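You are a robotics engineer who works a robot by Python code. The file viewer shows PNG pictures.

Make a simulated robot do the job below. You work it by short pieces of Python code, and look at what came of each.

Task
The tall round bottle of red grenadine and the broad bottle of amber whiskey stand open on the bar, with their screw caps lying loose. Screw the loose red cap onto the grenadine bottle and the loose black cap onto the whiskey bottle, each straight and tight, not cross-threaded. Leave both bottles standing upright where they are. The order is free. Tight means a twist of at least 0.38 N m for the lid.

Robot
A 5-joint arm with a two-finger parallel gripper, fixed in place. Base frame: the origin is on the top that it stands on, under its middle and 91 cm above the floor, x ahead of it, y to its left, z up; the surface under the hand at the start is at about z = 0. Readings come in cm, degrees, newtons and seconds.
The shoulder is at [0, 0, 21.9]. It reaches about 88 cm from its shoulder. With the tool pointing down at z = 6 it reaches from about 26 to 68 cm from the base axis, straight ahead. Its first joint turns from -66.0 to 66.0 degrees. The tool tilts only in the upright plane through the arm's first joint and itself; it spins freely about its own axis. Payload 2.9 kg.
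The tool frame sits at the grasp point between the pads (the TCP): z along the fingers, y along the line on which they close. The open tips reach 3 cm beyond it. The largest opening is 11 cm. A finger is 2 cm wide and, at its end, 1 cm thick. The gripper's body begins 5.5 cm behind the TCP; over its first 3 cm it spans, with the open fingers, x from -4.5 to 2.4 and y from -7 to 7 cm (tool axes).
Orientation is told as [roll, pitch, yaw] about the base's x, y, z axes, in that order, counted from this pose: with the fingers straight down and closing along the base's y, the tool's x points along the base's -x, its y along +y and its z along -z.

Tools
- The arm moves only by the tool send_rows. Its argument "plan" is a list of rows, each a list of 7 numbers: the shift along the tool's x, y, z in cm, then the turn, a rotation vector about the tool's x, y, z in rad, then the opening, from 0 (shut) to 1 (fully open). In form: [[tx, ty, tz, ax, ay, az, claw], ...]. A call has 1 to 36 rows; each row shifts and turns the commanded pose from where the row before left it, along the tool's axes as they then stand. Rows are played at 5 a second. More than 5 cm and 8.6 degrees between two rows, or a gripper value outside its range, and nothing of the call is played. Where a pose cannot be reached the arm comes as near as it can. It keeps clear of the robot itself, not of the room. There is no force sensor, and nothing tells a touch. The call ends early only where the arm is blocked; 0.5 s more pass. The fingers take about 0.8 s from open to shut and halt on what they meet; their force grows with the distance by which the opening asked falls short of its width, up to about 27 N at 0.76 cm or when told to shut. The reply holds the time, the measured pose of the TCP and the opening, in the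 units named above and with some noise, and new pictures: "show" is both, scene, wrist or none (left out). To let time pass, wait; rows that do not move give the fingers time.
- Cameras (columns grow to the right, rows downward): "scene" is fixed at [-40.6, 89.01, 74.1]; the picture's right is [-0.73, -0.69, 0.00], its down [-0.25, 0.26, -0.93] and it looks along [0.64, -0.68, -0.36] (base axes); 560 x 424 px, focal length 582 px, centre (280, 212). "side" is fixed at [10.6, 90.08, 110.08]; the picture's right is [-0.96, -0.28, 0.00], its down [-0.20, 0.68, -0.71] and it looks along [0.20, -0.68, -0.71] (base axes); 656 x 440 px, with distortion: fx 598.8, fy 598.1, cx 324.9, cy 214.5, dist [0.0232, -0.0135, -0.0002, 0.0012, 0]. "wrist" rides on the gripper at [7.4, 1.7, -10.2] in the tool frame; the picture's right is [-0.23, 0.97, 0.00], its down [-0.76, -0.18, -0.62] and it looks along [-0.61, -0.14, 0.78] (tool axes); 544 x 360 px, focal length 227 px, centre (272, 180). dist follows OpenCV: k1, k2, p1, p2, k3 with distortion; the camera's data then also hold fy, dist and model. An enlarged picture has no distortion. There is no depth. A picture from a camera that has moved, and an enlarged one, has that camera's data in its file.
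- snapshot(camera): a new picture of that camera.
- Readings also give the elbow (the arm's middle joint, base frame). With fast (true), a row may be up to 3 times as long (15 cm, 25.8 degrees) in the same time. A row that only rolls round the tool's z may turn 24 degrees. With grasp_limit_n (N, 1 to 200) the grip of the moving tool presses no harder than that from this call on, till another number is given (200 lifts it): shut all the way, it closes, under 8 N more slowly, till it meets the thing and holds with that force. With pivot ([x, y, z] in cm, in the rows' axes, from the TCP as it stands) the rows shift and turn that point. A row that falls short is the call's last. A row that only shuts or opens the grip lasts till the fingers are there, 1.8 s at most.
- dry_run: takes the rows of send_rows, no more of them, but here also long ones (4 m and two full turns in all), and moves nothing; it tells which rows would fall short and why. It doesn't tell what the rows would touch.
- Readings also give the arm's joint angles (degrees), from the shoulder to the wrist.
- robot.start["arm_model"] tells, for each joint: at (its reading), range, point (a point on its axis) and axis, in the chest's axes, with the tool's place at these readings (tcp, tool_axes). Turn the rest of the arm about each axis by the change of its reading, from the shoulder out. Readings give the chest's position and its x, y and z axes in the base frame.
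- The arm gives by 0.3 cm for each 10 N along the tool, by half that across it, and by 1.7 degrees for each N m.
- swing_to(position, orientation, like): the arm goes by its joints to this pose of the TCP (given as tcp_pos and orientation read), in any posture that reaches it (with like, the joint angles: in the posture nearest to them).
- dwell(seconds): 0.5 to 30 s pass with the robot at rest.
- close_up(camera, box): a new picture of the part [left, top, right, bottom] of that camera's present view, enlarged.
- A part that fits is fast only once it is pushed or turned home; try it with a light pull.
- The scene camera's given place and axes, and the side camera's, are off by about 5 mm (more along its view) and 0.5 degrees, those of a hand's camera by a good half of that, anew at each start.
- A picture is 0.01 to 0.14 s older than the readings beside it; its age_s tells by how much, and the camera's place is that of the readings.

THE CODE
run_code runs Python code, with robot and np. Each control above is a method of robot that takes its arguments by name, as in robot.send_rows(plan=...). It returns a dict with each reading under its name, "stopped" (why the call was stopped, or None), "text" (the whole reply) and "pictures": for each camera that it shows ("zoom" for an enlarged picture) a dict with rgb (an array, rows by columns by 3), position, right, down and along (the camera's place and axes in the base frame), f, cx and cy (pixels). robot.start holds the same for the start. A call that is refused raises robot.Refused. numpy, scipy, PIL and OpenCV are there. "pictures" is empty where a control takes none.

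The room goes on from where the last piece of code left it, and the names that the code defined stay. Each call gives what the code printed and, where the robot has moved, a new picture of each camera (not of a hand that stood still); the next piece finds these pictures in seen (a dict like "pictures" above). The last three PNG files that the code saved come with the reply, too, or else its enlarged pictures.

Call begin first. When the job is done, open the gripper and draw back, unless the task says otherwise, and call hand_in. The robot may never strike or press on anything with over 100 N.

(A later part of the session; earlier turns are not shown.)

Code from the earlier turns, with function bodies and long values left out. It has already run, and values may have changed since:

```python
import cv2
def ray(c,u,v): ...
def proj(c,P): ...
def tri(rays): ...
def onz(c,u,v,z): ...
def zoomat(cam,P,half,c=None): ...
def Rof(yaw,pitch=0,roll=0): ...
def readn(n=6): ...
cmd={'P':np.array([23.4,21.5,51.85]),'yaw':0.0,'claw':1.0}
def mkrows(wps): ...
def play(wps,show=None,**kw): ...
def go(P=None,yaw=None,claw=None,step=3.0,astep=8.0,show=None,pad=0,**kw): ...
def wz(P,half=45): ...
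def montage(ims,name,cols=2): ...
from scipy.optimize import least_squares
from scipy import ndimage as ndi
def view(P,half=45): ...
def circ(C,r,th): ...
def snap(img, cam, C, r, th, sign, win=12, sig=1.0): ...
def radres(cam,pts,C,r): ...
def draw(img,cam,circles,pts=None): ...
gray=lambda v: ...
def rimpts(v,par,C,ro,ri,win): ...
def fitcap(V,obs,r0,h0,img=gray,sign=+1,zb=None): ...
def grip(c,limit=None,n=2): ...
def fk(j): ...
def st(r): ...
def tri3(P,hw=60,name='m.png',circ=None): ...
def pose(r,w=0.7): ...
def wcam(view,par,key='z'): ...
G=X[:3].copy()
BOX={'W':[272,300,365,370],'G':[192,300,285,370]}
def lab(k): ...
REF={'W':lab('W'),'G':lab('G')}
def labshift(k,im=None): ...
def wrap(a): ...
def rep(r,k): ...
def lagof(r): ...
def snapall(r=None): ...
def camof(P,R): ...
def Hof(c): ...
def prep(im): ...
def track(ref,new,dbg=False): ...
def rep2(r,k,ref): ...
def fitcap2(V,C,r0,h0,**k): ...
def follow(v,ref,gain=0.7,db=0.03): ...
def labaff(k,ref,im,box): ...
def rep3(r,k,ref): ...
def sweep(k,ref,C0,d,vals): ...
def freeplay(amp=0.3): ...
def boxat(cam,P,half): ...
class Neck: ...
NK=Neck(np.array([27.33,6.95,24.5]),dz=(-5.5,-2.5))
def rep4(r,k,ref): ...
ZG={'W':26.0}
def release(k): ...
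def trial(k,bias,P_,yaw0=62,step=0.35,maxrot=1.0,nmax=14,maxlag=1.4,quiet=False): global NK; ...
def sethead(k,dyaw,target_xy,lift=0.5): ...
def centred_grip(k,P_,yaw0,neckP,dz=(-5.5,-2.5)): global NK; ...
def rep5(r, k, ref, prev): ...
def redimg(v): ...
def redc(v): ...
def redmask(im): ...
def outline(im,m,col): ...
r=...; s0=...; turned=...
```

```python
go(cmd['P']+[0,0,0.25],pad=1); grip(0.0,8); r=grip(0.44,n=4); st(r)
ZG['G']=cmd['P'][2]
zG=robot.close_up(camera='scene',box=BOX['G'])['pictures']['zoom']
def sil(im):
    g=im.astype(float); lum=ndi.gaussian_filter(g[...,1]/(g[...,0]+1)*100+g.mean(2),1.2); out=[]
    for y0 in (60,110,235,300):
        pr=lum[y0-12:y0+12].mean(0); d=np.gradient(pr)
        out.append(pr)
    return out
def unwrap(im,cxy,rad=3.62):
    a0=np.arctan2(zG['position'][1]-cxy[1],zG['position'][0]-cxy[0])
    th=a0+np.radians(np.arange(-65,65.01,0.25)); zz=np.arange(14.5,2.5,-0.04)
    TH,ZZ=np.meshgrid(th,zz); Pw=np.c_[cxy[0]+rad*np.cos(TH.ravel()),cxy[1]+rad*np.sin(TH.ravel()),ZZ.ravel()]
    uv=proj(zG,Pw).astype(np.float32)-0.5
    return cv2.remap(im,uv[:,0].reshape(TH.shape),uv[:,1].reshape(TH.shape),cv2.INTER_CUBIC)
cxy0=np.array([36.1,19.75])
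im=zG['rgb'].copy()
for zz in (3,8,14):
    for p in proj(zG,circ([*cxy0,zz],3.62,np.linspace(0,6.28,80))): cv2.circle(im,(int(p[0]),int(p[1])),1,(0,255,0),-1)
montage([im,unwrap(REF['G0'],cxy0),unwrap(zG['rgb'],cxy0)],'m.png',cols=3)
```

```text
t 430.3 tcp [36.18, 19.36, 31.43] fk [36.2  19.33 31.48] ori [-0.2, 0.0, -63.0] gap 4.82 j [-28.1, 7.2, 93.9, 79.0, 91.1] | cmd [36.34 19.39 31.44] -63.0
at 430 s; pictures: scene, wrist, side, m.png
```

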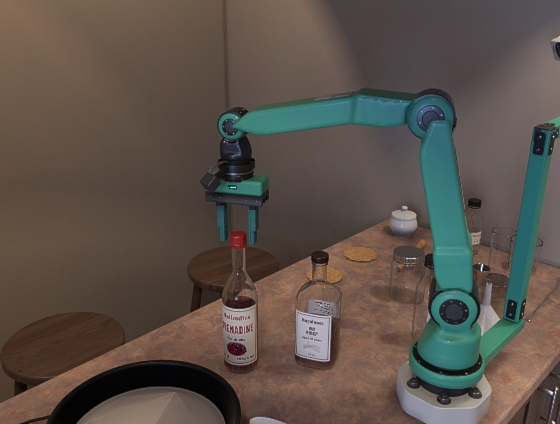

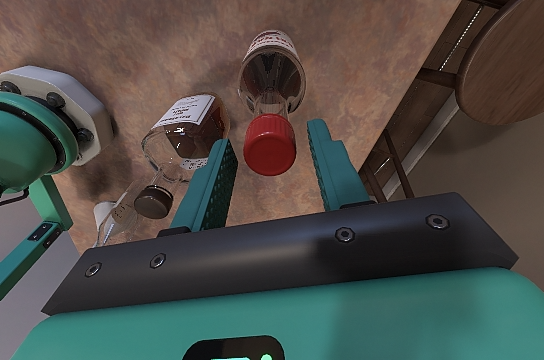

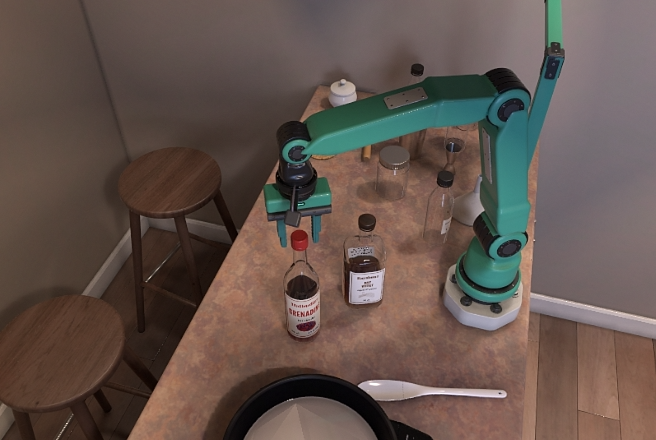

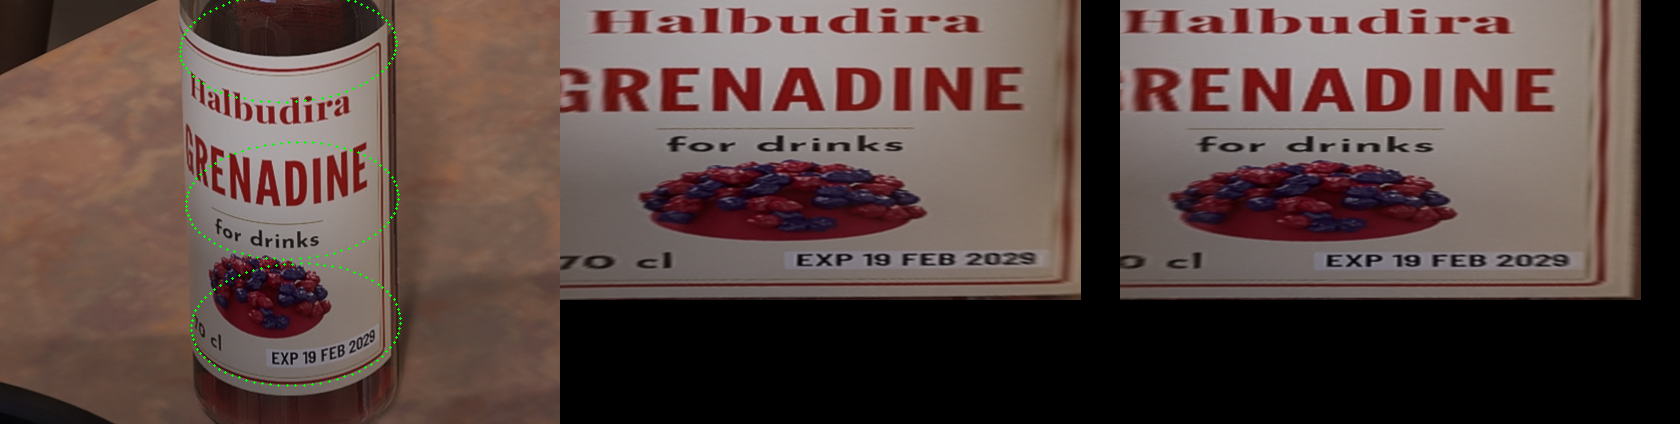

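```python
def hp(im):
    g=np.log(im[...,1].astype(np.float32)+15); return (ndi.gaussian_filter(g,1.5)-ndi.gaussian_filter(g,8)).astype(np.float32)
RAD=3.58; a0=np.arctan2(zG['position'][1]-cxy0[1],zG['position'][0]-cxy0[0]); eR=np.array([-np.sin(a0),np.cos(a0)]); eV=np.array([np.cos(a0),np.sin(a0)])
THg,ZZg=np.meshgrid(np.radians(np.arange(-62,62.01,0.8)),np.arange(15,3,-0.08)); THg=THg.ravel(); ZZg=ZZg.ravel()
def samp(I,th,x):
    c=cxy0+(x[1]+x[3]*(ZZg-9)/20)[:,None]*eR+x[2]*eV
    a=a0+th+np.radians(x[0]); uv=proj(zG,np.c_[c[:,0]+RAD*np.cos(a),c[:,1]+RAD*np.sin(a),ZZg])-0.5
    return ndi.map_coordinates(I,[uv[:,1],uv[:,0]],order=1)
def cylfit(ref,im,x0,xref=np.zeros(4)):
    I0=hp(ref); I1=hp(im); T=samp(I0,THg-np.radians(xref[0]),xref); th=THg-np.radians(xref[0])
    best=None
    for dr in np.arange(-10,10.1,1.0):
        x=np.array(x0,float)+[dr,0,0,0]; w=abs(np.degrees(th)+x[0])<62; e=np.mean((samp(I1,th,x)-T)[w]**2)
        if best is None or e<best[0]: best=(e,x)
    x=best[1]; w=abs(np.degrees(th)+x[0])<62
    f=least_squares(lambda x:(samp(I1,th,x)-T)[w],x,x_scale=[1,0.05,0.05,0.05],diff_step=None,loss='soft_l1',f_scale=0.1,jac='3-point')
    return f.x
xg=cylfit(REF['G0'],zG['rgb'],[-7,0,0,0]); print('bottle now',xg,'eR',eR,'eV',eV)
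def repg(r,ref,neck=False):
    global xg
    v=snapall(r); t=track(ref,v); im=lab('G'); xg=cylfit(REF['G0'],im,xg)
    act=cmd['yaw']+t['lag']-ref['yaw']; br=xg[0]-ref['xg'][0]; d=(xg[1]-ref['xg'][1])*eR+(xg[2]-ref['xg'][2])*eV
    s=f"yaw {cmd['yaw']:.1f} c {np.round(cmd['P']-ref['cmdP'],2)} LAG {t['lag']:.2f} ({lagof(r)[0]:.1f}) act {act:.2f} brot {br:.2f} REL {act-br:.2f} dP {np.round(t['dP'],2)} tilt {np.round(t['tilt'],2)} n {t['n']} gap {r['finger_gap']} body {np.round(d,2)} lean {xg[3]-ref['xg'][3]:.2f}"
    if neck: v['neck'],cc=NK.shift(); s+=f" neck {np.round(v['neck'],2)}"
    print(s); v.update(t=t,act=act,br=br,lab=im,d=d,xg=xg.copy(),rl=np.mean(lagof(r)))
    return v
def centred_gripG(P_,yaw0):
    global NK,xg
    go(yaw=yaw0+3,astep=12,pad=1); go(yaw=yaw0+1,astep=1); r=go(yaw=yaw0,astep=1)
    NK=Neck(np.r_[cxy0,30.0],dz=(-8.5,-3.2),hw=2.0); ref=snapall(r); xg=cylfit(REF['G0'],lab('G'),xg); ref['xg']=xg.copy(); print('free lag read',lagof(r),'heading',xg)
    grip(0.33); grip(0.0,8); r=grip(0.0,200); v=repg(r,ref,True)
    for it in range(3):
        if np.linalg.norm(v['neck'])<0.025: break
        r=go(cmd['P']-np.r_[v['neck']*1.1,0],pad=1); v=repg(r,ref,True)
    n=int(np.ceil(P_/15))
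    for i in range(n):
        r=go(cmd['P']+[0,0,-0.03*P_/n],step=0.15,pad=1); v=repg(r,ref,True)
    return ref,v
refg,v=centred_gripG(40,25)
montage([v['z']['rgb'],NK.last['scene']['rgb']],'m.png')
```

```text
bottle now [-8.109  0.028  0.048  0.003] eR [-0.67  -0.742] eV [-0.742  0.67 ]
free lag read (0.09999999999999432, 0.09999999999999432) heading [-8.108  0.028  0.048  0.003]
yaw 25.0 c [0. 0. 0.] LAG -0.05 (0.1) act -0.05 brot -0.01 REL -0.04 dP [-0.01  0.03  0.01] tilt [ 0.02 -0.02] n 597 gap 3.13 body [ 0.01 -0.01] lean 0.00 neck [ 0.01 -0.01]
yaw 25.0 c [ 0.   0.  -0.4] LAG -0.01 (0.1) act -0.01 brot 0.01 REL -0.02 dP [-0.02  0.06  0.01] tilt [ 0.07 -0.1 ] n 599 gap 3.13 body [-0.    0.01] lean -0.01 neck [-0.    0.01]
yaw 25.0 c [ 0.   0.  -0.8] LAG 0.09 (0.1) act 0.09 brot -0.02 REL 0.11 dP [-0.03  0.04  0.02] tilt [ 0.15 -0.25] n 575 gap 3.13 body [ 0. -0.] lean 0.00 neck [ 0.   -0.01]
yaw 25.0 c [ 0.   0.  -1.2] LAG -0.02 (0.2) act -0.02 brot -0.03 REL 0.01 dP [-0.04  0.03  0.01] tilt [ 0.23 -0.41] n 576 gap 3.13 body [ 0. -0.] lean 0.00 neck [ 0. -0.]
at 439 s; pictures: scene, wrist, side, m.png
```

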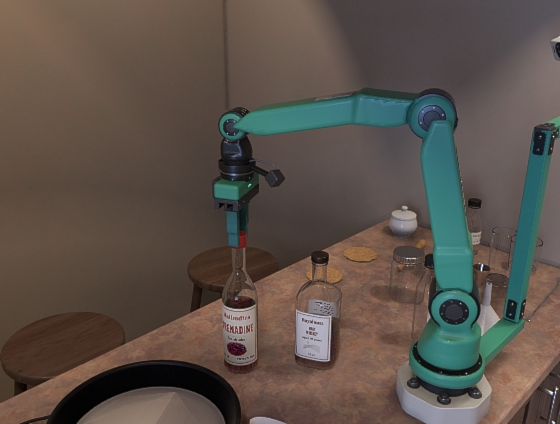

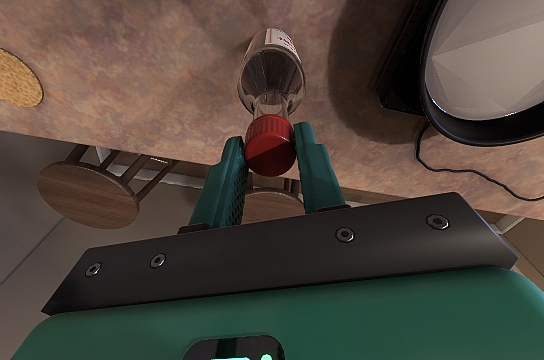

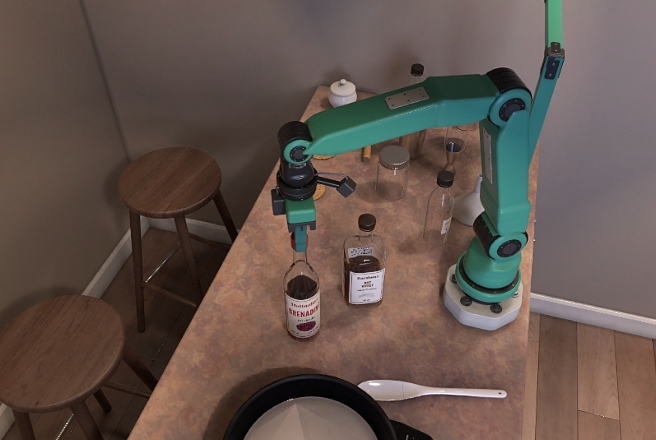

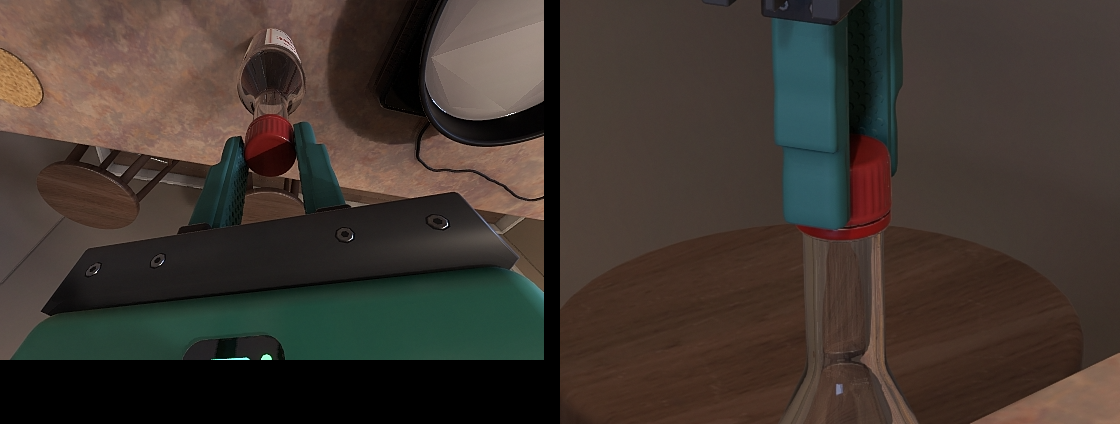

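```python
HG=[v]
for i in range(30):
    r=go(yaw=cmd['yaw']-0.8,astep=1,pad=0); v=repg(r,refg); HG.append(v)
    if v['rl']>1.45 or v['t']['dP'][2]<-0.35 or np.linalg.norm(v['t']['tilt'])>1.7 or np.linalg.norm(v['d'])>0.7: break
montage([v['z']['rgb'],v['lab']],'m.png')
```

```text
yaw 24.2 c [ 0.   0.  -1.2] LAG 0.29 (0.4) act -0.51 brot -0.04 REL -0.47 dP [-0.03  0.05 -0.01] tilt [ 0.23 -0.43] n 562 gap 3.13 body [ 0. -0.] lean 0.00
yaw 23.4 c [ 0.   0.  -1.2] LAG 0.52 (0.5) act -1.08 brot -0.06 REL -1.02 dP [-0.01  0.04  0.01] tilt [ 0.27 -0.45] n 541 gap 3.13 body [ 0. -0.] lean -0.00
yaw 22.6 c [ 0.   0.  -1.2] LAG 0.36 (0.4) act -2.04 brot -0.14 REL -1.90 dP [-0.02  0.06  0.  ] tilt [ 0.27 -0.48] n 548 gap 3.13 body [0.01 0.  ] lean -0.01
yaw 21.8 c [ 0.   0.  -1.2] LAG 0.58 (0.7) act -2.62 brot -0.32 REL -2.30 dP [-0.02  0.06 -0.  ] tilt [ 0.3  -0.54] n 501 gap 3.13 body [0.   0.01] lean -0.00
yaw 21.0 c [ 0.   0.  -1.2] LAG 0.51 (0.6) act -3.49 brot -0.35 REL -3.14 dP [-0.04  0.05 -0.  ] tilt [ 0.34 -0.63] n 495 gap 3.13 body [0.   0.01] lean 0.00
yaw 20.2 c [ 0.   0.  -1.2] LAG 0.55 (0.5) act -4.25 brot -0.42 REL -3.82 dP [-0.06  0.05 -0.  ] tilt [ 0.43 -0.76] n 402 gap 3.13 body [-0.01  0.01] lean -0.00
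yaw 19.4 c [ 0.   0.  -1.2] LAG 0.57 (0.7) act -5.03 brot -0.96 REL -4.07 dP [-0.05  0.04 -0.  ] tilt [ 0.4  -0.73] n 398 gap 3.13 body [-0.01  0.  ] lean -0.00
yaw 18.6 c [ 0.   0.  -1.2] LAG 0.51 (0.5) act -5.89 brot -1.52 REL -4.37 dP [-0.03  0.06 -0.01] tilt [ 0.32 -0.61] n 478 gap 3.13 body [-0.01  0.02] lean -0.00
yaw 17.8 c [ 0.   0.  -1.2] LAG 0.62 (0.7) act -6.58 brot -2.08 REL -4.50 dP [-0.03  0.07 -0.02] tilt [ 0.36 -0.71] n 396 gap 3.13 body [0.   0.02] lean -0.00
yaw 17.0 c [ 0.   0.  -1.2] LAG 0.51 (0.5) act -7.49 brot -2.80 REL -4.68 dP [ 0.01  0.07 -0.  ] tilt [ 0.35 -0.62] n 432 gap 3.13 body [0.02 0.03] lean -0.00
yaw 16.2 c [ 0.   0.  -1.2] LAG 0.44 (0.6) act -8.36 brot -3.54 REL -4.82 dP [ 0.    0.07 -0.01] tilt [ 0.39 -0.74] n 401 gap 3.13 body [0.03 0.04] lean 0.00
yaw 15.4 c [ 0.   0.  -1.2] LAG 0.58 (0.7) act -9.02 brot -4.15 REL -4.87 dP [ 0.01  0.07 -0.01] tilt [ 0.37 -0.69] n 392 gap 3.13 body [0.05 0.04] lean 0.00
yaw 14.6 c [ 0.   0.  -1.2] LAG 0.19 (0.2) act -10.21 brot -5.36 REL -4.84 dP [ 0.02  0.04 -0.01] tilt [ 0.41 -0.76] n 445 gap 3.13 body [0.07 0.03] lean 0.02
yaw 13.8 c [ 0.   0.  -1.2] LAG 0.41 (0.5) act -10.79 brot -5.83 REL -4.96 dP [ 0.02  0.07 -0.01] tilt [ 0.37 -0.71] n 424 gap 3.13 body [0.07 0.03] lean -0.00
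yaw 13.0 c [ 0.   0.  -1.2] LAG 0.37 (0.5) act -11.63 brot -6.01 REL -5.62 dP [ 0.08  0.05 -0.03] tilt [ 0.28 -0.53] n 430 gap 3.16 body [0.08 0.02] lean -0.00
yaw 12.2 c [ 0.   0.  -1.2] LAG 0.82 (0.8) act -11.98 brot -6.21 REL -5.77 dP [ 0.04  0.08 -0.03] tilt [ 0.32 -0.66] n 291 gap 3.13 body [0.07 0.03] lean 0.00
yaw 11.4 c [ 0.   0.  -1.2] LAG 0.83 (0.9) act -12.77 brot -6.81 REL -5.96 dP [ 0.02  0.08 -0.03] tilt [ 0.37 -0.74] n 245 gap 3.13 body [0.06 0.03] lean -0.00
yaw 10.6 c [ 0.   0.  -1.2] LAG 0.68 (0.8) act -13.72 brot -7.71 REL -6.02 dP [ 0.05  0.09 -0.05] tilt [ 0.27 -0.6 ] n 351 gap 3.13 body [0.06 0.04] lean -0.00
yaw 9.8 c [ 0.   0.  -1.2] LAG 0.54 (0.7) act -14.66 brot -8.58 REL -6.08 dP [ 0.05  0.07 -0.04] tilt [ 0.37 -0.73] n 336 gap 3.13 body [0.08 0.05] lean 0.01
yaw 9.0 c [ 0.   0.  -1.2] LAG 0.42 (0.5) act -15.58 brot -9.44 REL -6.14 dP [ 0.07  0.08 -0.05] tilt [ 0.31 -0.65] n 393 gap 3.13 body [0.11 0.06] lean 0.00
yaw 8.2 c [ 0.   0.  -1.2] LAG 0.84 (1.0) act -15.96 brot -9.77 REL -6.18 dP [ 0.04  0.09 -0.05] tilt [ 0.37 -0.77] n 209 gap 3.13 body [0.1  0.07] lean 0.00
yaw 7.4 c [ 0.   0.  -1.2] LAG 0.66 (0.8) act -16.94 brot -10.70 REL -6.24 dP [ 0.06  0.08 -0.05] tilt [ 0.32 -0.7 ] n 287 gap 3.13 body [0.11 0.05] lean 0.01
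yaw 6.6 c [ 0.   0.  -1.2] LAG 0.35 (0.4) act -18.05 brot -11.78 REL -6.27 dP [ 0.05  0.08 -0.05] tilt [ 0.27 -0.57] n 380 gap 3.13 body [0.09 0.04] lean -0.01
yaw 5.8 c [ 0.   0.  -1.2] LAG 0.60 (0.8) act -18.60 brot -12.18 REL -6.41 dP [ 0.04  0.09 -0.05] tilt [ 0.27 -0.59] n 308 gap 3.13 body [0.07 0.04] lean -0.00
yaw 5.0 c [ 0.   0.  -1.2] LAG 0.43 (0.5) act -19.57 brot -13.22 REL -6.36 dP [ 0.01  0.08 -0.02] tilt [ 0.3  -0.57] n 364 gap 3.13 body [0.04 0.05] lean -0.01
yaw 4.2 c [ 0.   0.  -1.2] LAG 0.79 (0.8) act -20.01 brot -13.48 REL -6.53 dP [ 0.03  0.12 -0.03] tilt [ 0.26 -0.58] n 261 gap 3.13 body [0.04 0.06] lean -0.00
yaw 3.4 c [ 0.   0.  -1.2] LAG 0.72 (0.7) act -20.88 brot -14.41 REL -6.48 dP [ 0.01  0.09 -0.02] tilt [ 0.34 -0.69] n 243 gap 3.13 body [0.06 0.06] lean 0.01
yaw 2.6 c [ 0.   0.  -1.2] LAG 0.56 (0.6) act -21.84 brot -15.27 REL -6.57 dP [0.03 0.09 0.  ] tilt [ 0.31 -0.52] n 331 gap 3.13 body [0.06 0.07] lean -0.00
yaw 1.8 c [ 0.   0.  -1.2] LAG 0.38 (0.5) act -22.82 brot -16.15 REL -6.67 dP [ 0.02  0.08 -0.01] tilt [ 0.35 -0.64] n 333 gap 3.13 body [0.07 0.07] lean 0.00
yaw 1.0 c [ 0.   0.  -1.2] LAG 0.75 (0.8) act -23.25 brot -16.48 REL -6.77 dP [ 0.01  0.09 -0.02] tilt [ 0.33 -0.68] n 228 gap 3.13 body [0.08 0.07] lean 0.01
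at 455 s; pictures: scene, wrist, side, m.png
```

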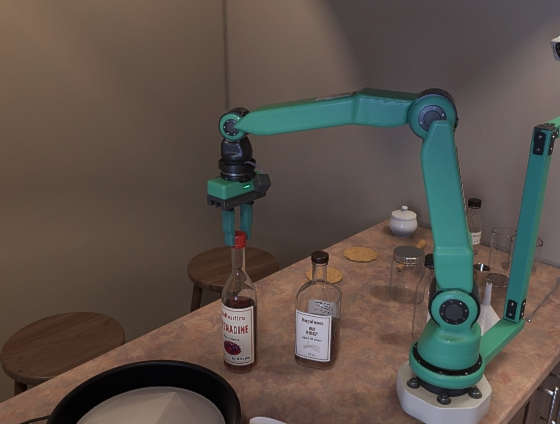

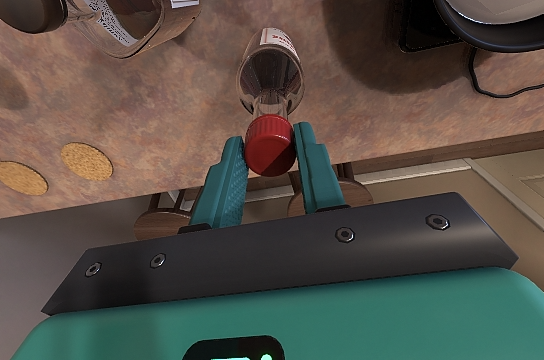

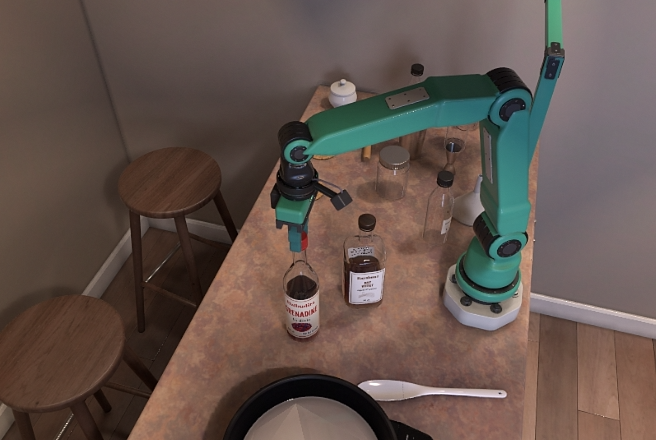

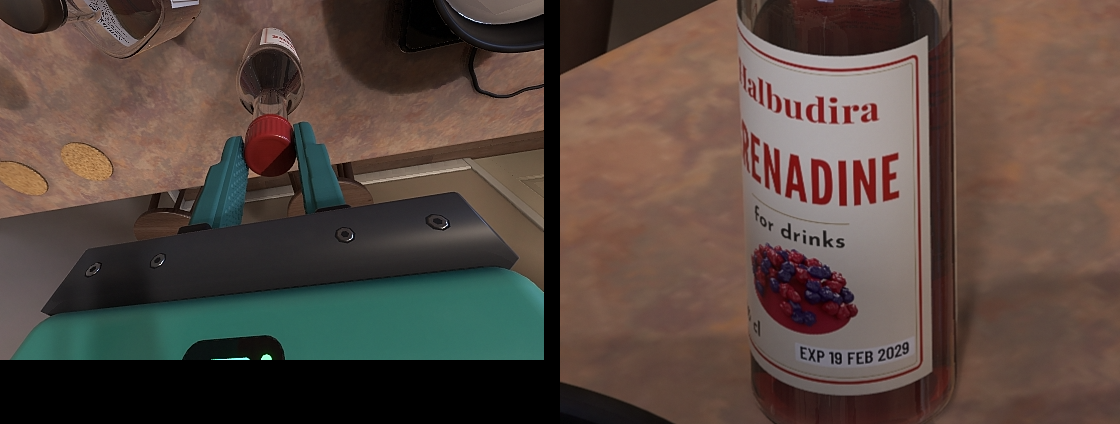

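```python
r=robot.dwell(seconds=0.5); refg2=snapall(r); refg2['xg']=xg.copy(); t=track(refg,refg2); print(lagof(r),t)
for i in range(2):
    r=go(cmd['P']+[0,0,-0.18],step=0.1,pad=1); v=repg(r,refg2)
HG2=[]
for i in range(20):
    r=go(yaw=cmd['yaw']-0.8,astep=1,pad=0); v=repg(r,refg2); HG2.append(v)
    if v['rl']>1.5 or v['t']['dP'][2]<-0.22 or np.linalg.norm(v['t']['tilt'])>1.0 or np.linalg.norm(v['d'])>0.6: break
print('mean read lag',np.mean([h['rl'] for h in HG2]),'heading',xg)
montage([v['z']['rgb'],v['lab']],'m.png')
```

```text
(0.700000000000017, 0.700000000000017) {'dP': array([0.046, 0.08 , 0.002]), 'tilt': array([ 0.357, -0.629]), 'lag': np.float64(0.5553218224456732), 'n': 283, 'N': 358}
yaw 1.0 c [ 0.    0.   -0.18] LAG -0.10 (0.6) act -0.10 brot -0.28 REL 0.19 dP [-0.01 -0.   -0.01] tilt [ 0.01 -0.05] n 725 gap 3.13 body [0.01 0.  ] lean -0.00
yaw 1.0 c [ 0.    0.   -0.36] LAG -0.12 (0.6) act -0.12 brot -0.34 REL 0.22 dP [-0.01  0.02 -0.01] tilt [ 0.05 -0.11] n 686 gap 3.13 body [0.   0.01] lean -0.01
yaw 0.2 c [ 0.    0.   -0.36] LAG -0.24 (0.3) act -1.04 brot -1.05 REL 0.01 dP [-0.    0.05 -0.03] tilt [ 0.04 -0.16] n 569 gap 3.15 body [0.02 0.03] lean -0.01
yaw -0.6 c [ 0.    0.   -0.36] LAG 0.34 (1.0) act -1.26 brot -1.31 REL 0.04 dP [ 0.    0.04 -0.03] tilt [ 0.04 -0.15] n 578 gap 3.1 body [0.03 0.03] lean -0.00
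yaw -1.4 c [ 0.    0.   -0.36] LAG 0.34 (1.0) act -2.06 brot -1.50 REL -0.56 dP [-0.01  0.05 -0.02] tilt [ 0.03 -0.1 ] n 545 gap 3.1 body [0.03 0.03] lean -0.00
yaw -2.2 c [ 0.    0.   -0.36] LAG 0.11 (0.8) act -3.09 brot -1.99 REL -1.11 dP [ 0.02  0.04 -0.02] tilt [ 0.05 -0.13] n 537 gap 3.14 body [0.04 0.02] lean 0.00
yaw -3.0 c [ 0.    0.   -0.36] LAG 0.13 (0.7) act -3.87 brot -2.62 REL -1.25 dP [ 0.02  0.02 -0.02] tilt [ 0.04 -0.1 ] n 523 gap 3.14 body [0.05 0.01] lean -0.00
yaw -3.8 c [ 0.    0.   -0.36] LAG -0.19 (0.5) act -4.99 brot -3.79 REL -1.19 dP [-0.01 -0.01 -0.02] tilt [ 0.07 -0.19] n 508 gap 3.14 body [ 0.04 -0.03] lean 0.01
yaw -4.6 c [ 0.    0.   -0.36] LAG 0.12 (0.8) act -5.48 brot -4.14 REL -1.34 dP [-0.   -0.01 -0.02] tilt [ 0.11 -0.25] n 487 gap 3.14 body [ 0.04 -0.04] lean -0.00
yaw -5.4 c [ 0.    0.   -0.36] LAG 0.14 (0.8) act -6.26 brot -4.59 REL -1.68 dP [ 0.01 -0.05 -0.02] tilt [ 0.08 -0.18] n 478 gap 3.14 body [ 0.04 -0.05] lean -0.00
yaw -6.2 c [ 0.    0.   -0.36] LAG 0.21 (0.9) act -6.99 brot -4.68 REL -2.31 dP [ 0.01 -0.04 -0.03] tilt [ 0.06 -0.13] n 477 gap 3.14 body [ 0.03 -0.05] lean -0.00
yaw -7.0 c [ 0.    0.   -0.36] LAG 0.17 (0.9) act -7.83 brot -5.32 REL -2.52 dP [-0.01 -0.04 -0.03] tilt [ 0.05 -0.14] n 469 gap 3.14 body [ 0.02 -0.06] lean -0.00
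yaw -7.8 c [ 0.    0.   -0.36] LAG 0.24 (1.0) act -8.56 brot -5.96 REL -2.60 dP [-0.03 -0.04 -0.03] tilt [ 0.03 -0.09] n 459 gap 3.14 body [ 0.   -0.06] lean -0.01
yaw -8.6 c [ 0.    0.   -0.36] LAG 0.14 (0.6) act -9.46 brot -6.86 REL -2.61 dP [-0.04 -0.03 -0.02] tilt [-0.03  0.01] n 446 gap 3.14 body [-0.01 -0.06] lean -0.01
yaw -9.4 c [ 0.    0.   -0.36] LAG -0.05 (0.6) act -10.45 brot -7.80 REL -2.65 dP [-0.06 -0.01 -0.03] tilt [-0.06  0.08] n 424 gap 3.14 body [-0.04 -0.03] lean -0.01
yaw -10.2 c [ 0.    0.   -0.36] LAG -0.14 (0.5) act -11.34 brot -8.47 REL -2.88 dP [-0.08  0.   -0.03] tilt [-0.01 -0.01] n 428 gap 3.14 body [-0.06 -0.02] lean -0.01
yaw -11.0 c [ 0.    0.   -0.36] LAG 0.26 (1.0) act -11.74 brot -8.71 REL -3.03 dP [-0.06  0.   -0.03] tilt [-0.09  0.14] n 412 gap 3.14 body [-0.05 -0.02] lean -0.01
yaw -11.8 c [ 0.    0.   -0.36] LAG 0.36 (0.9) act -12.44 brot -9.38 REL -3.06 dP [-0.07 -0.   -0.02] tilt [-0.03  0.05] n 396 gap 3.14 body [-0.04 -0.01] lean 0.00
yaw -12.6 c [ 0.    0.   -0.36] LAG 0.06 (0.7) act -13.54 brot -10.39 REL -3.15 dP [-0.05  0.02 -0.03] tilt [-0.06  0.09] n 385 gap 3.14 body [-0.02  0.  ] lean 0.00
yaw -13.4 c [ 0.    0.   -0.36] LAG 0.15 (0.8) act -14.25 brot -10.99 REL -3.26 dP [-0.02  0.02 -0.03] tilt [-0.03  0.07] n 374 gap 3.14 body [-0.    0.01] lean 0.00
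yaw -14.2 c [ 0.    0.   -0.36] LAG 0.11 (0.7) act -15.09 brot -11.70 REL -3.39 dP [-0.01  0.04 -0.04] tilt [-0.1   0.15] n 379 gap 3.14 body [0.02 0.02] lean -0.00
yaw -15.0 c [ 0.    0.   -0.36] LAG 0.07 (0.7) act -15.93 brot -12.48 REL -3.46 dP [-0.    0.03 -0.04] tilt [ 0.   -0.04] n 348 gap 3.14 body [0.03 0.01] lean 0.01
mean read lag 0.7575000000000124 heading [-37.061  -0.105   0.015   0.018]
at 467 s; pictures: scene, wrist, side, m.png
```

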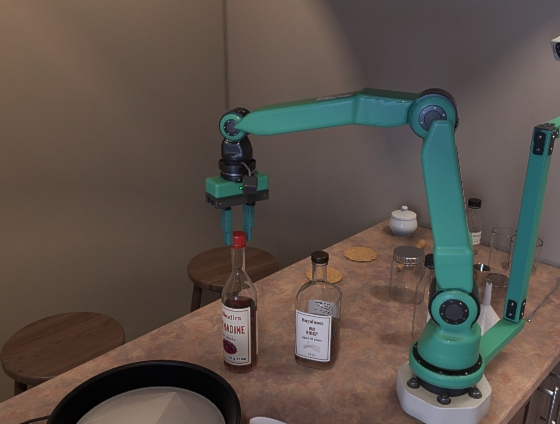

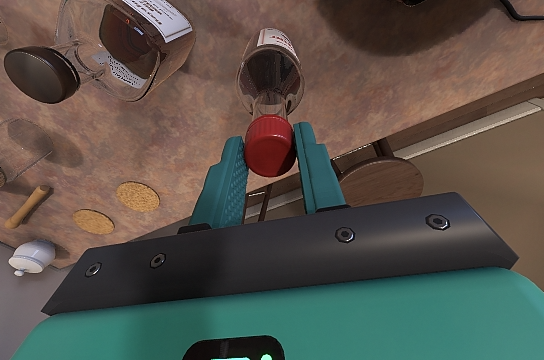

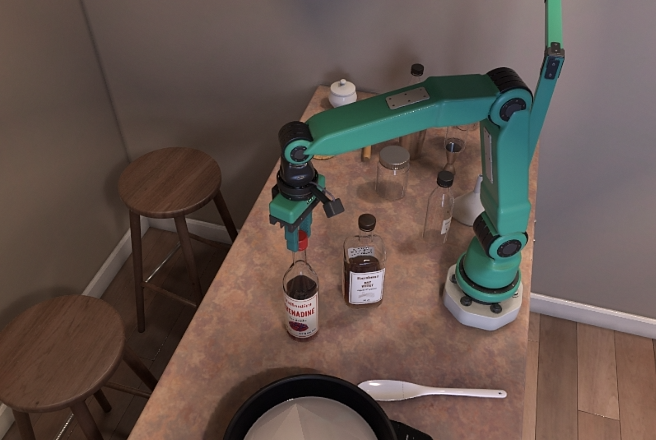

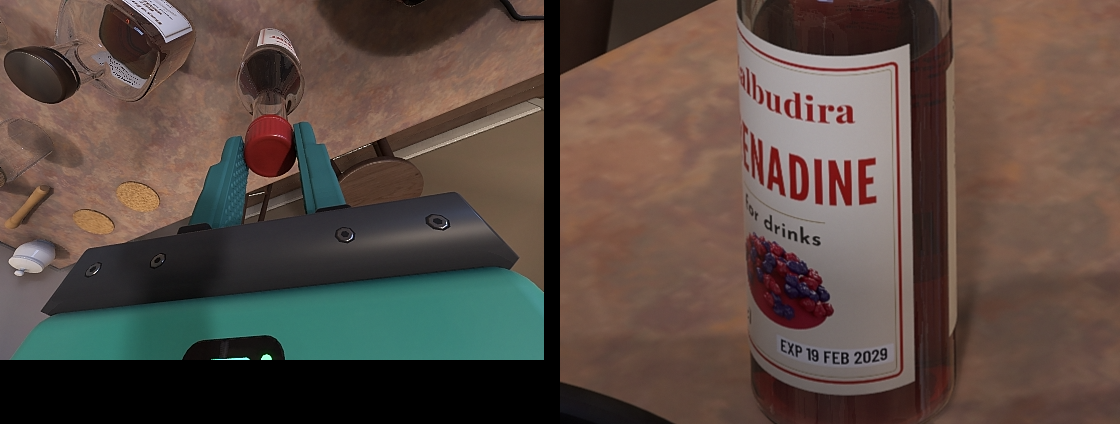

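```python
r=robot.dwell(seconds=0.5); refg3=snapall(r); refg3['xg']=xg.copy(); print(lagof(r), 'give',pose(r)-cmd['P'])
for i in range(2):
    r=go(cmd['P']+[0,0,-0.14],step=0.1,pad=1); v=repg(r,refg3)
    if v['t']['dP'][2]<-0.1: break
HG3=[]
for i in range(16):
    r=go(yaw=cmd['yaw']-0.8,astep=1,pad=0); v=repg(r,refg3); HG3.append(v)
    if v['rl']>1.5 or v['t']['dP'][2]<-0.18 or np.linalg.norm(v['t']['tilt'])>1.0 or np.linalg.norm(v['d'])>0.5: break
print('mean read lag',np.mean([h['rl'] for h in HG3]),'heading',xg)
a=zoomat('scene',G,47)
montage([v['z']['rgb'],a['rgb']],'m.png')
```

```text
(0.6000000000000227, 0.6000000000000227) give [-0.154  0.023  1.47 ]
yaw -15.0 c [ 0.    0.   -0.14] LAG -0.11 (0.4) act -0.11 brot -0.15 REL 0.04 dP [-0.03  0.01 -0.02] tilt [-0.02 -0.05] n 743 gap 3.14 body [ 0.01 -0.  ] lean -0.01
yaw -15.0 c [ 0.    0.   -0.28] LAG -0.22 (0.3) act -0.22 brot -0.17 REL -0.05 dP [-0.03  0.01 -0.03] tilt [-0.05 -0.03] n 660 gap 3.17 body [ 0.01 -0.  ] lean -0.01
yaw -15.8 c [ 0.    0.   -0.28] LAG 0.29 (0.8) act -0.51 brot -0.20 REL -0.31 dP [-0.01  0.03 -0.04] tilt [-0.14  0.07] n 527 gap 3.18 body [0.02 0.  ] lean -0.02
yaw -16.6 c [ 0.    0.   -0.28] LAG 0.31 (0.8) act -1.29 brot -0.72 REL -0.56 dP [ 0.    0.05 -0.03] tilt [-0.03 -0.09] n 461 gap 3.15 body [0.02 0.01] lean -0.01
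yaw -17.4 c [ 0.    0.   -0.28] LAG 0.36 (0.9) act -2.04 brot -1.43 REL -0.61 dP [ 0.05  0.07 -0.04] tilt [-0.07  0.04] n 416 gap 3.15 body [0.04 0.03] lean -0.01
yaw -18.2 c [ 0.    0.   -0.28] LAG 0.39 (1.0) act -2.81 brot -2.15 REL -0.66 dP [ 0.05  0.07 -0.04] tilt [-0.01 -0.08] n 419 gap 3.15 body [0.05 0.04] lean -0.00
yaw -19.0 c [ 0.    0.   -0.28] LAG 0.59 (1.1) act -3.41 brot -2.42 REL -0.99 dP [ 0.02  0.08 -0.05] tilt [-0.04 -0.12] n 398 gap 3.15 body [0.06 0.04] lean -0.00
yaw -19.8 c [ 0.    0.   -0.28] LAG 0.57 (1.1) act -4.23 brot -2.96 REL -1.27 dP [ 0.06  0.06 -0.04] tilt [ 0.   -0.09] n 361 gap 3.15 body [0.07 0.04] lean -0.00
yaw -20.6 c [ 0.    0.   -0.28] LAG 0.52 (1.1) act -5.08 brot -3.69 REL -1.38 dP [ 0.08  0.06 -0.05] tilt [-0.   -0.11] n 338 gap 3.15 body [0.09 0.04] lean -0.00
yaw -21.4 c [ 0.    0.   -0.28] LAG 0.41 (0.9) act -5.99 brot -4.47 REL -1.52 dP [ 0.11  0.07 -0.05] tilt [ 0.02 -0.07] n 333 gap 3.15 body [0.11 0.05] lean -0.01
yaw -22.2 c [ 0.    0.   -0.28] LAG 0.39 (0.9) act -6.81 brot -5.08 REL -1.73 dP [ 0.07  0.05 -0.06] tilt [ 0.06 -0.18] n 336 gap 3.15 body [0.1  0.03] lean 0.00
yaw -23.0 c [ 0.    0.   -0.28] LAG 0.41 (0.9) act -7.59 brot -5.71 REL -1.88 dP [ 0.08  0.06 -0.07] tilt [ 0.02 -0.15] n 311 gap 3.15 body [0.1  0.01] lean -0.01
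yaw -23.8 c [ 0.    0.   -0.28] LAG 0.47 (0.9) act -8.33 brot -6.34 REL -1.99 dP [ 0.06  0.06 -0.08] tilt [-0.01 -0.13] n 305 gap 3.15 body [0.09 0.  ] lean -0.01
yaw -24.6 c [ 0.    0.   -0.28] LAG 0.63 (1.1) act -8.97 brot -6.62 REL -2.35 dP [ 0.07  0.08 -0.09] tilt [-0.03 -0.09] n 301 gap 3.15 body [0.08 0.  ] lean -0.02
yaw -25.4 c [ 0.    0.   -0.28] LAG 0.01 (0.5) act -10.39 brot -7.93 REL -2.45 dP [ 0.05  0.05 -0.08] tilt [-0.03 -0.03] n 280 gap 3.15 body [ 0.06 -0.01] lean -0.01
yaw -26.2 c [ 0.    0.   -0.28] LAG 0.11 (0.6) act -11.09 brot -8.68 REL -2.40 dP [ 0.04  0.06 -0.09] tilt [-0.06 -0.01] n 265 gap 3.15 body [ 0.04 -0.01] lean -0.01
yaw -27.0 c [ 0.    0.   -0.28] LAG 0.05 (0.6) act -11.95 brot -9.55 REL -2.40 dP [ 0.02  0.07 -0.09] tilt [-0.11  0.07] n 255 gap 3.15 body [0.02 0.  ] lean -0.01
yaw -27.8 c [ 0.    0.   -0.28] LAG 0.16 (0.7) act -12.64 brot -10.13 REL -2.51 dP [ 0.    0.07 -0.1 ] tilt [-0.08  0.02] n 258 gap 3.15 body [0.01 0.01] lean -0.00
mean read lag 0.8906250000000249 heading [-47.19   -0.119   0.013   0.014]
at 476 s; pictures: scene, wrist, side, m.png
```

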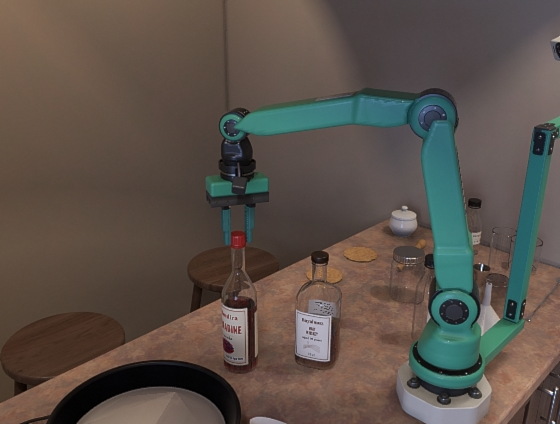

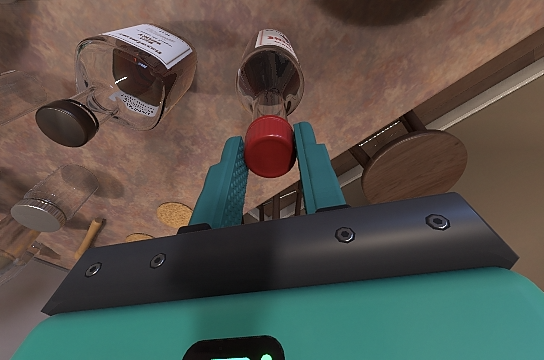

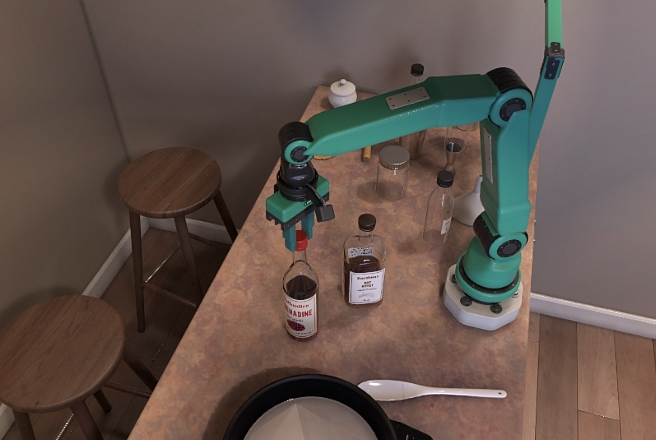

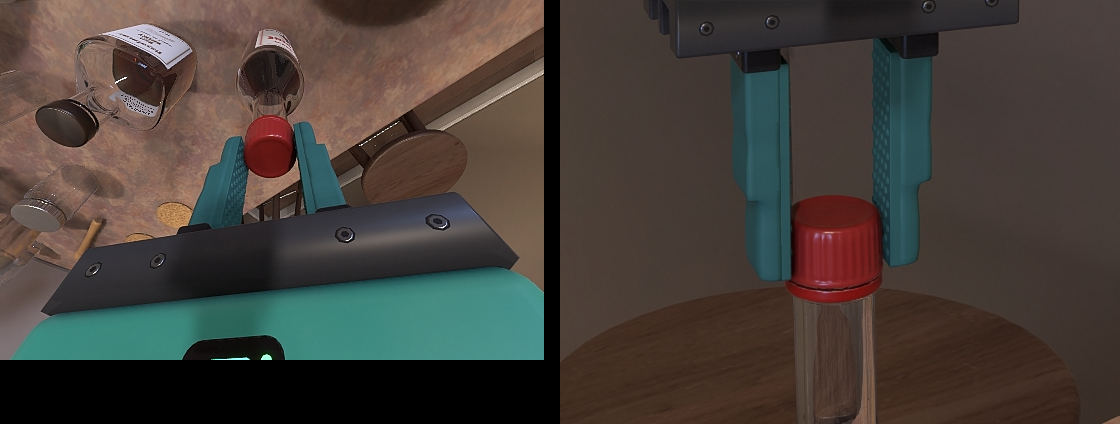

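```python
go(yaw=cmd['yaw']+0.5,pad=1); go([cmd['P'][0],cmd['P'][1],ZG['G']-0.1],step=0.3,pad=1); grip(0.0,8); r=grip(0.44,n=4); st(r)
go([cmd['P'][0],cmd['P'][1],ZG['G']],pad=1)
xg=cylfit(REF['G0'],lab('G'),xg); print('heading',xg)
grip(0.33); grip(0.0,8); r=grip(0.0,200); z0=pose(r)[2]
r=go(cmd['P']+[0,0,0.52],step=0.15,pad=1); print('rose',pose(r)[2]-z0, 'label',cylfit(REF['G0'],lab('G'),xg))
r=go(yaw=cmd['yaw']+62,astep=4,pad=3); st(r)
go([cmd['P'][0],cmd['P'][1],ZG['G']],step=0.1,pad=1); grip(0.0,8); r=grip(0.44,n=4); st(r)
xg=cylfit(REF['G0'],lab('G'),[xg[0]+62,0,0,0]); print('heading',xg)
a=zoomat('scene',G,47)
montage([lab('G'),a['rgb']],'m.png')
```

```text
t 479.8 tcp [36.14, 19.41, 31.38] fk [36.15 19.38 31.3 ] ori [0.0, 0.0, -27.1] gap 4.8 j [-28.2, 7.2, 94.2, 78.7, 55.3] | cmd [36.34 19.39 31.34] -27.3
heading [-47.678  -0.128   0.009   0.017]
rose 0.035007304746301315 label [-47.985   0.058   0.022  -0.015]
t 488.6 tcp [36.11, 19.47, 31.57] fk [36.22 19.5  31.57] ori [0.0, 0.4, 34.6] gap 3.16 j [-28.3, 7.4, 93.5, 79.3, -6.4] | cmd [36.34 19.39 31.96] 34.7
t 492.0 tcp [36.17, 19.56, 31.51] fk [36.14 19.45 31.48] ori [0.0, 0.3, 34.6] gap 4.78 j [-28.3, 7.2, 93.9, 79.0, -6.3] | cmd [36.34 19.39 31.44] 34.7
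heading [13.592  0.096  0.039  0.003]
at 492 s; pictures: scene, wrist, side, m.png
```

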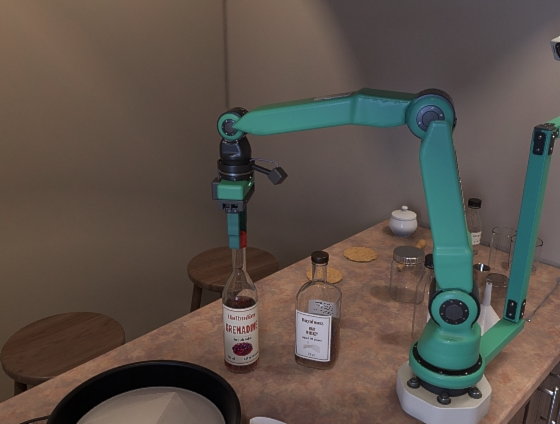

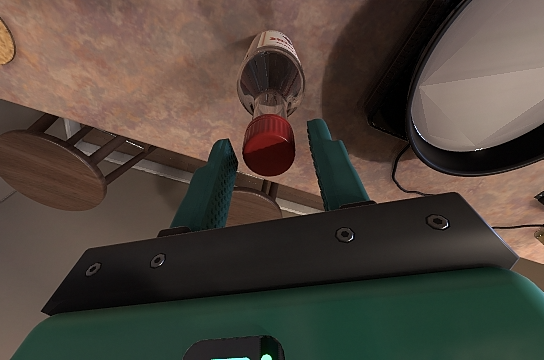

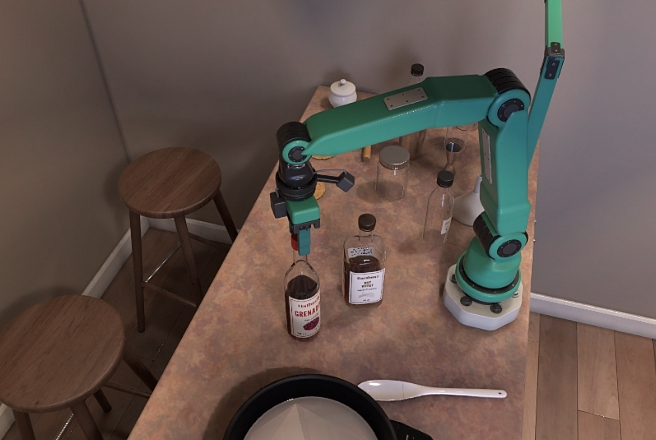

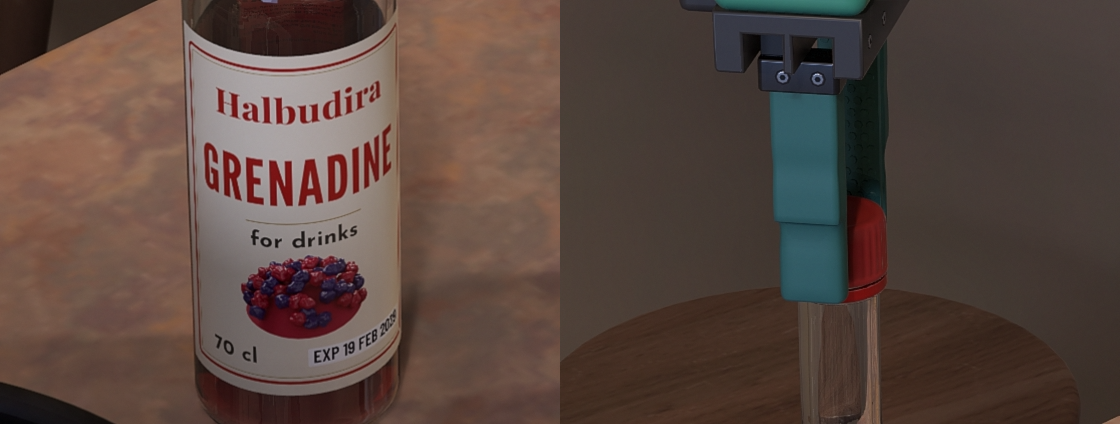

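```python
go(cmd['P']+[-0.03,0,0.1],pad=1)
refg4,v=centred_gripG(58,8)
HG4=[]
for i in range(26):
    r=go(yaw=cmd['yaw']-0.8,astep=1,pad=0); v=repg(r,refg4); HG4.append(v)
    if v['rl']>1.5 or v['t']['dP'][2]<-0.28 or np.linalg.norm(v['t']['tilt'])>1.8 or np.linalg.norm(v['d'])>0.5 or xg[0]<-4: break
print('mean read lag',np.mean([h['rl'] for h in HG4[2:]]),'heading',xg)
a=zoomat('scene',G,47)
montage([v['z']['rgb'],a['rgb']],'m.png')
```

```text
free lag read (-0.19999999999998863, -0.09999999999999432) heading [13.592  0.096  0.039  0.004]
yaw 8.0 c [0. 0. 0.] LAG -0.08 (-0.3) act -0.08 brot 0.00 REL -0.08 dP [ 0.01 -0.02 -0.  ] tilt [0.   0.01] n 697 gap 3.16 body [-0.  0.] lean -0.00 neck [-0.  0.]
yaw 8.0 c [ 0.    0.   -0.43] LAG -0.08 (-0.3) act -0.08 brot 0.06 REL -0.14 dP [ 0.04  0.01 -0.01] tilt [-0.01  0.01] n 658 gap 3.16 body [0.02 0.01] lean -0.03 neck [0.02 0.02]
yaw 8.0 c [ 0.    0.   -0.87] LAG -0.09 (-0.3) act -0.09 brot 0.09 REL -0.17 dP [ 0.06  0.02 -0.01] tilt [ 0.   -0.01] n 652 gap 3.16 body [0.03 0.01] lean -0.05 neck [0.04 0.03]
yaw 8.0 c [ 0.   0.  -1.3] LAG -0.08 (-0.3) act -0.08 brot 0.04 REL -0.12 dP [ 0.04 -0.02 -0.  ] tilt [ 0.08 -0.11] n 700 gap 3.16 body [0.01 0.01] lean -0.02 neck [0.02 0.02]
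yaw 8.0 c [ 0.    0.   -1.74] LAG -0.05 (-0.1) act -0.05 brot 0.07 REL -0.11 dP [ 0.07  0.   -0.02] tilt [ 0.2  -0.37] n 632 gap 3.16 body [0.03 0.01] lean -0.04 neck [0.04 0.03]
yaw 7.2 c [ 0.    0.   -1.74] LAG 0.64 (0.6) act -0.16 brot 0.07 REL -0.23 dP [ 0.06  0.   -0.02] tilt [ 0.24 -0.44] n 601 gap 3.16 body [0.03 0.01] lean -0.05
yaw 6.4 c [ 0.    0.   -1.74] LAG 1.00 (0.9) act -0.60 brot -0.32 REL -0.28 dP [ 0.08  0.02 -0.02] tilt [ 0.23 -0.45] n 443 gap 3.16 body [0.04 0.03] lean -0.06
yaw 5.6 c [ 0.    0.   -1.74] LAG 0.72 (0.6) act -1.68 brot -1.42 REL -0.26 dP [ 0.08  0.05 -0.02] tilt [ 0.26 -0.48] n 525 gap 3.16 body [0.04 0.07] lean -0.06
yaw 4.8 c [ 0.    0.   -1.74] LAG 0.52 (0.5) act -2.68 brot -2.35 REL -0.33 dP [ 0.15  0.07 -0.02] tilt [ 0.26 -0.49] n 543 gap 3.16 body [0.07 0.09] lean -0.07
yaw 4.0 c [ 0.    0.   -1.74] LAG 0.83 (0.7) act -3.17 brot -2.96 REL -0.21 dP [ 0.05  0.06 -0.02] tilt [ 0.36 -0.67] n 365 gap 3.16 body [0.03 0.11] lean -0.03
yaw 3.2 c [ 0.    0.   -1.74] LAG 0.82 (0.7) act -3.98 brot -3.69 REL -0.29 dP [ 0.08  0.07 -0.03] tilt [ 0.42 -0.8 ] n 278 gap 3.16 body [0.05 0.12] lean -0.01
yaw 2.4 c [ 0.    0.   -1.74] LAG 0.67 (0.6) act -4.93 brot -4.62 REL -0.31 dP [ 0.09  0.1  -0.01] tilt [ 0.48 -0.87] n 283 gap 3.16 body [0.06 0.16] lean -0.01
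yaw 1.6 c [ 0.    0.   -1.74] LAG 0.73 (0.6) act -5.67 brot -5.44 REL -0.23 dP [ 0.06  0.07 -0.01] tilt [ 0.51 -0.93] n 276 gap 3.16 body [0.09 0.16] lean 0.02
yaw 0.8 c [ 0.    0.   -1.74] LAG 0.74 (0.7) act -6.46 brot -6.04 REL -0.42 dP [ 0.12  0.13 -0.02] tilt [ 0.5  -0.92] n 251 gap 3.16 body [0.11 0.18] lean -0.01
yaw 0.0 c [ 0.    0.   -1.74] LAG 0.80 (0.6) act -7.20 brot -6.73 REL -0.47 dP [ 0.18  0.15 -0.02] tilt [ 0.51 -0.95] n 179 gap 3.16 body [0.14 0.18] lean 0.00
yaw -0.8 c [ 0.    0.   -1.74] LAG 0.83 (0.8) act -7.97 brot -7.37 REL -0.59 dP [ 0.17  0.16 -0.03] tilt [ 0.53 -1.  ] n 136 gap 3.16 body [0.15 0.19] lean 0.00
yaw -1.6 c [ 0.    0.   -1.74] LAG 0.93 (0.8) act -8.67 brot -8.06 REL -0.61 dP [ 0.19  0.18 -0.02] tilt [ 0.5  -0.97] n 105 gap 3.16 body [0.16 0.19] lean 0.01
yaw -2.4 c [ 0.    0.   -1.74] LAG 0.72 (0.6) act -9.68 brot -9.16 REL -0.52 dP [ 0.19  0.12 -0.01] tilt [ 0.58 -1.07] n 135 gap 3.16 body [0.19 0.16] lean 0.02
yaw -3.2 c [ 0.    0.   -1.74] LAG 0.91 (0.8) act -10.29 brot -9.55 REL -0.74 dP [ 0.24  0.14 -0.01] tilt [ 0.57 -1.03] n 73 gap 3.17 body [0.2  0.16] lean 0.00
yaw -4.0 c [ 0.    0.   -1.74] LAG 0.54 (0.9) act -11.46 brot -10.10 REL -1.37 dP [-0.54  0.93  0.29] tilt [-0.79 -2.13] n 21 gap 3.17 body [0.22 0.15] lean 0.00
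mean read lag 0.6730769230769209 heading [ 3.497 -0.163 -0.017  0.007]
at 511 s; pictures: scene, wrist, side, m.png
```

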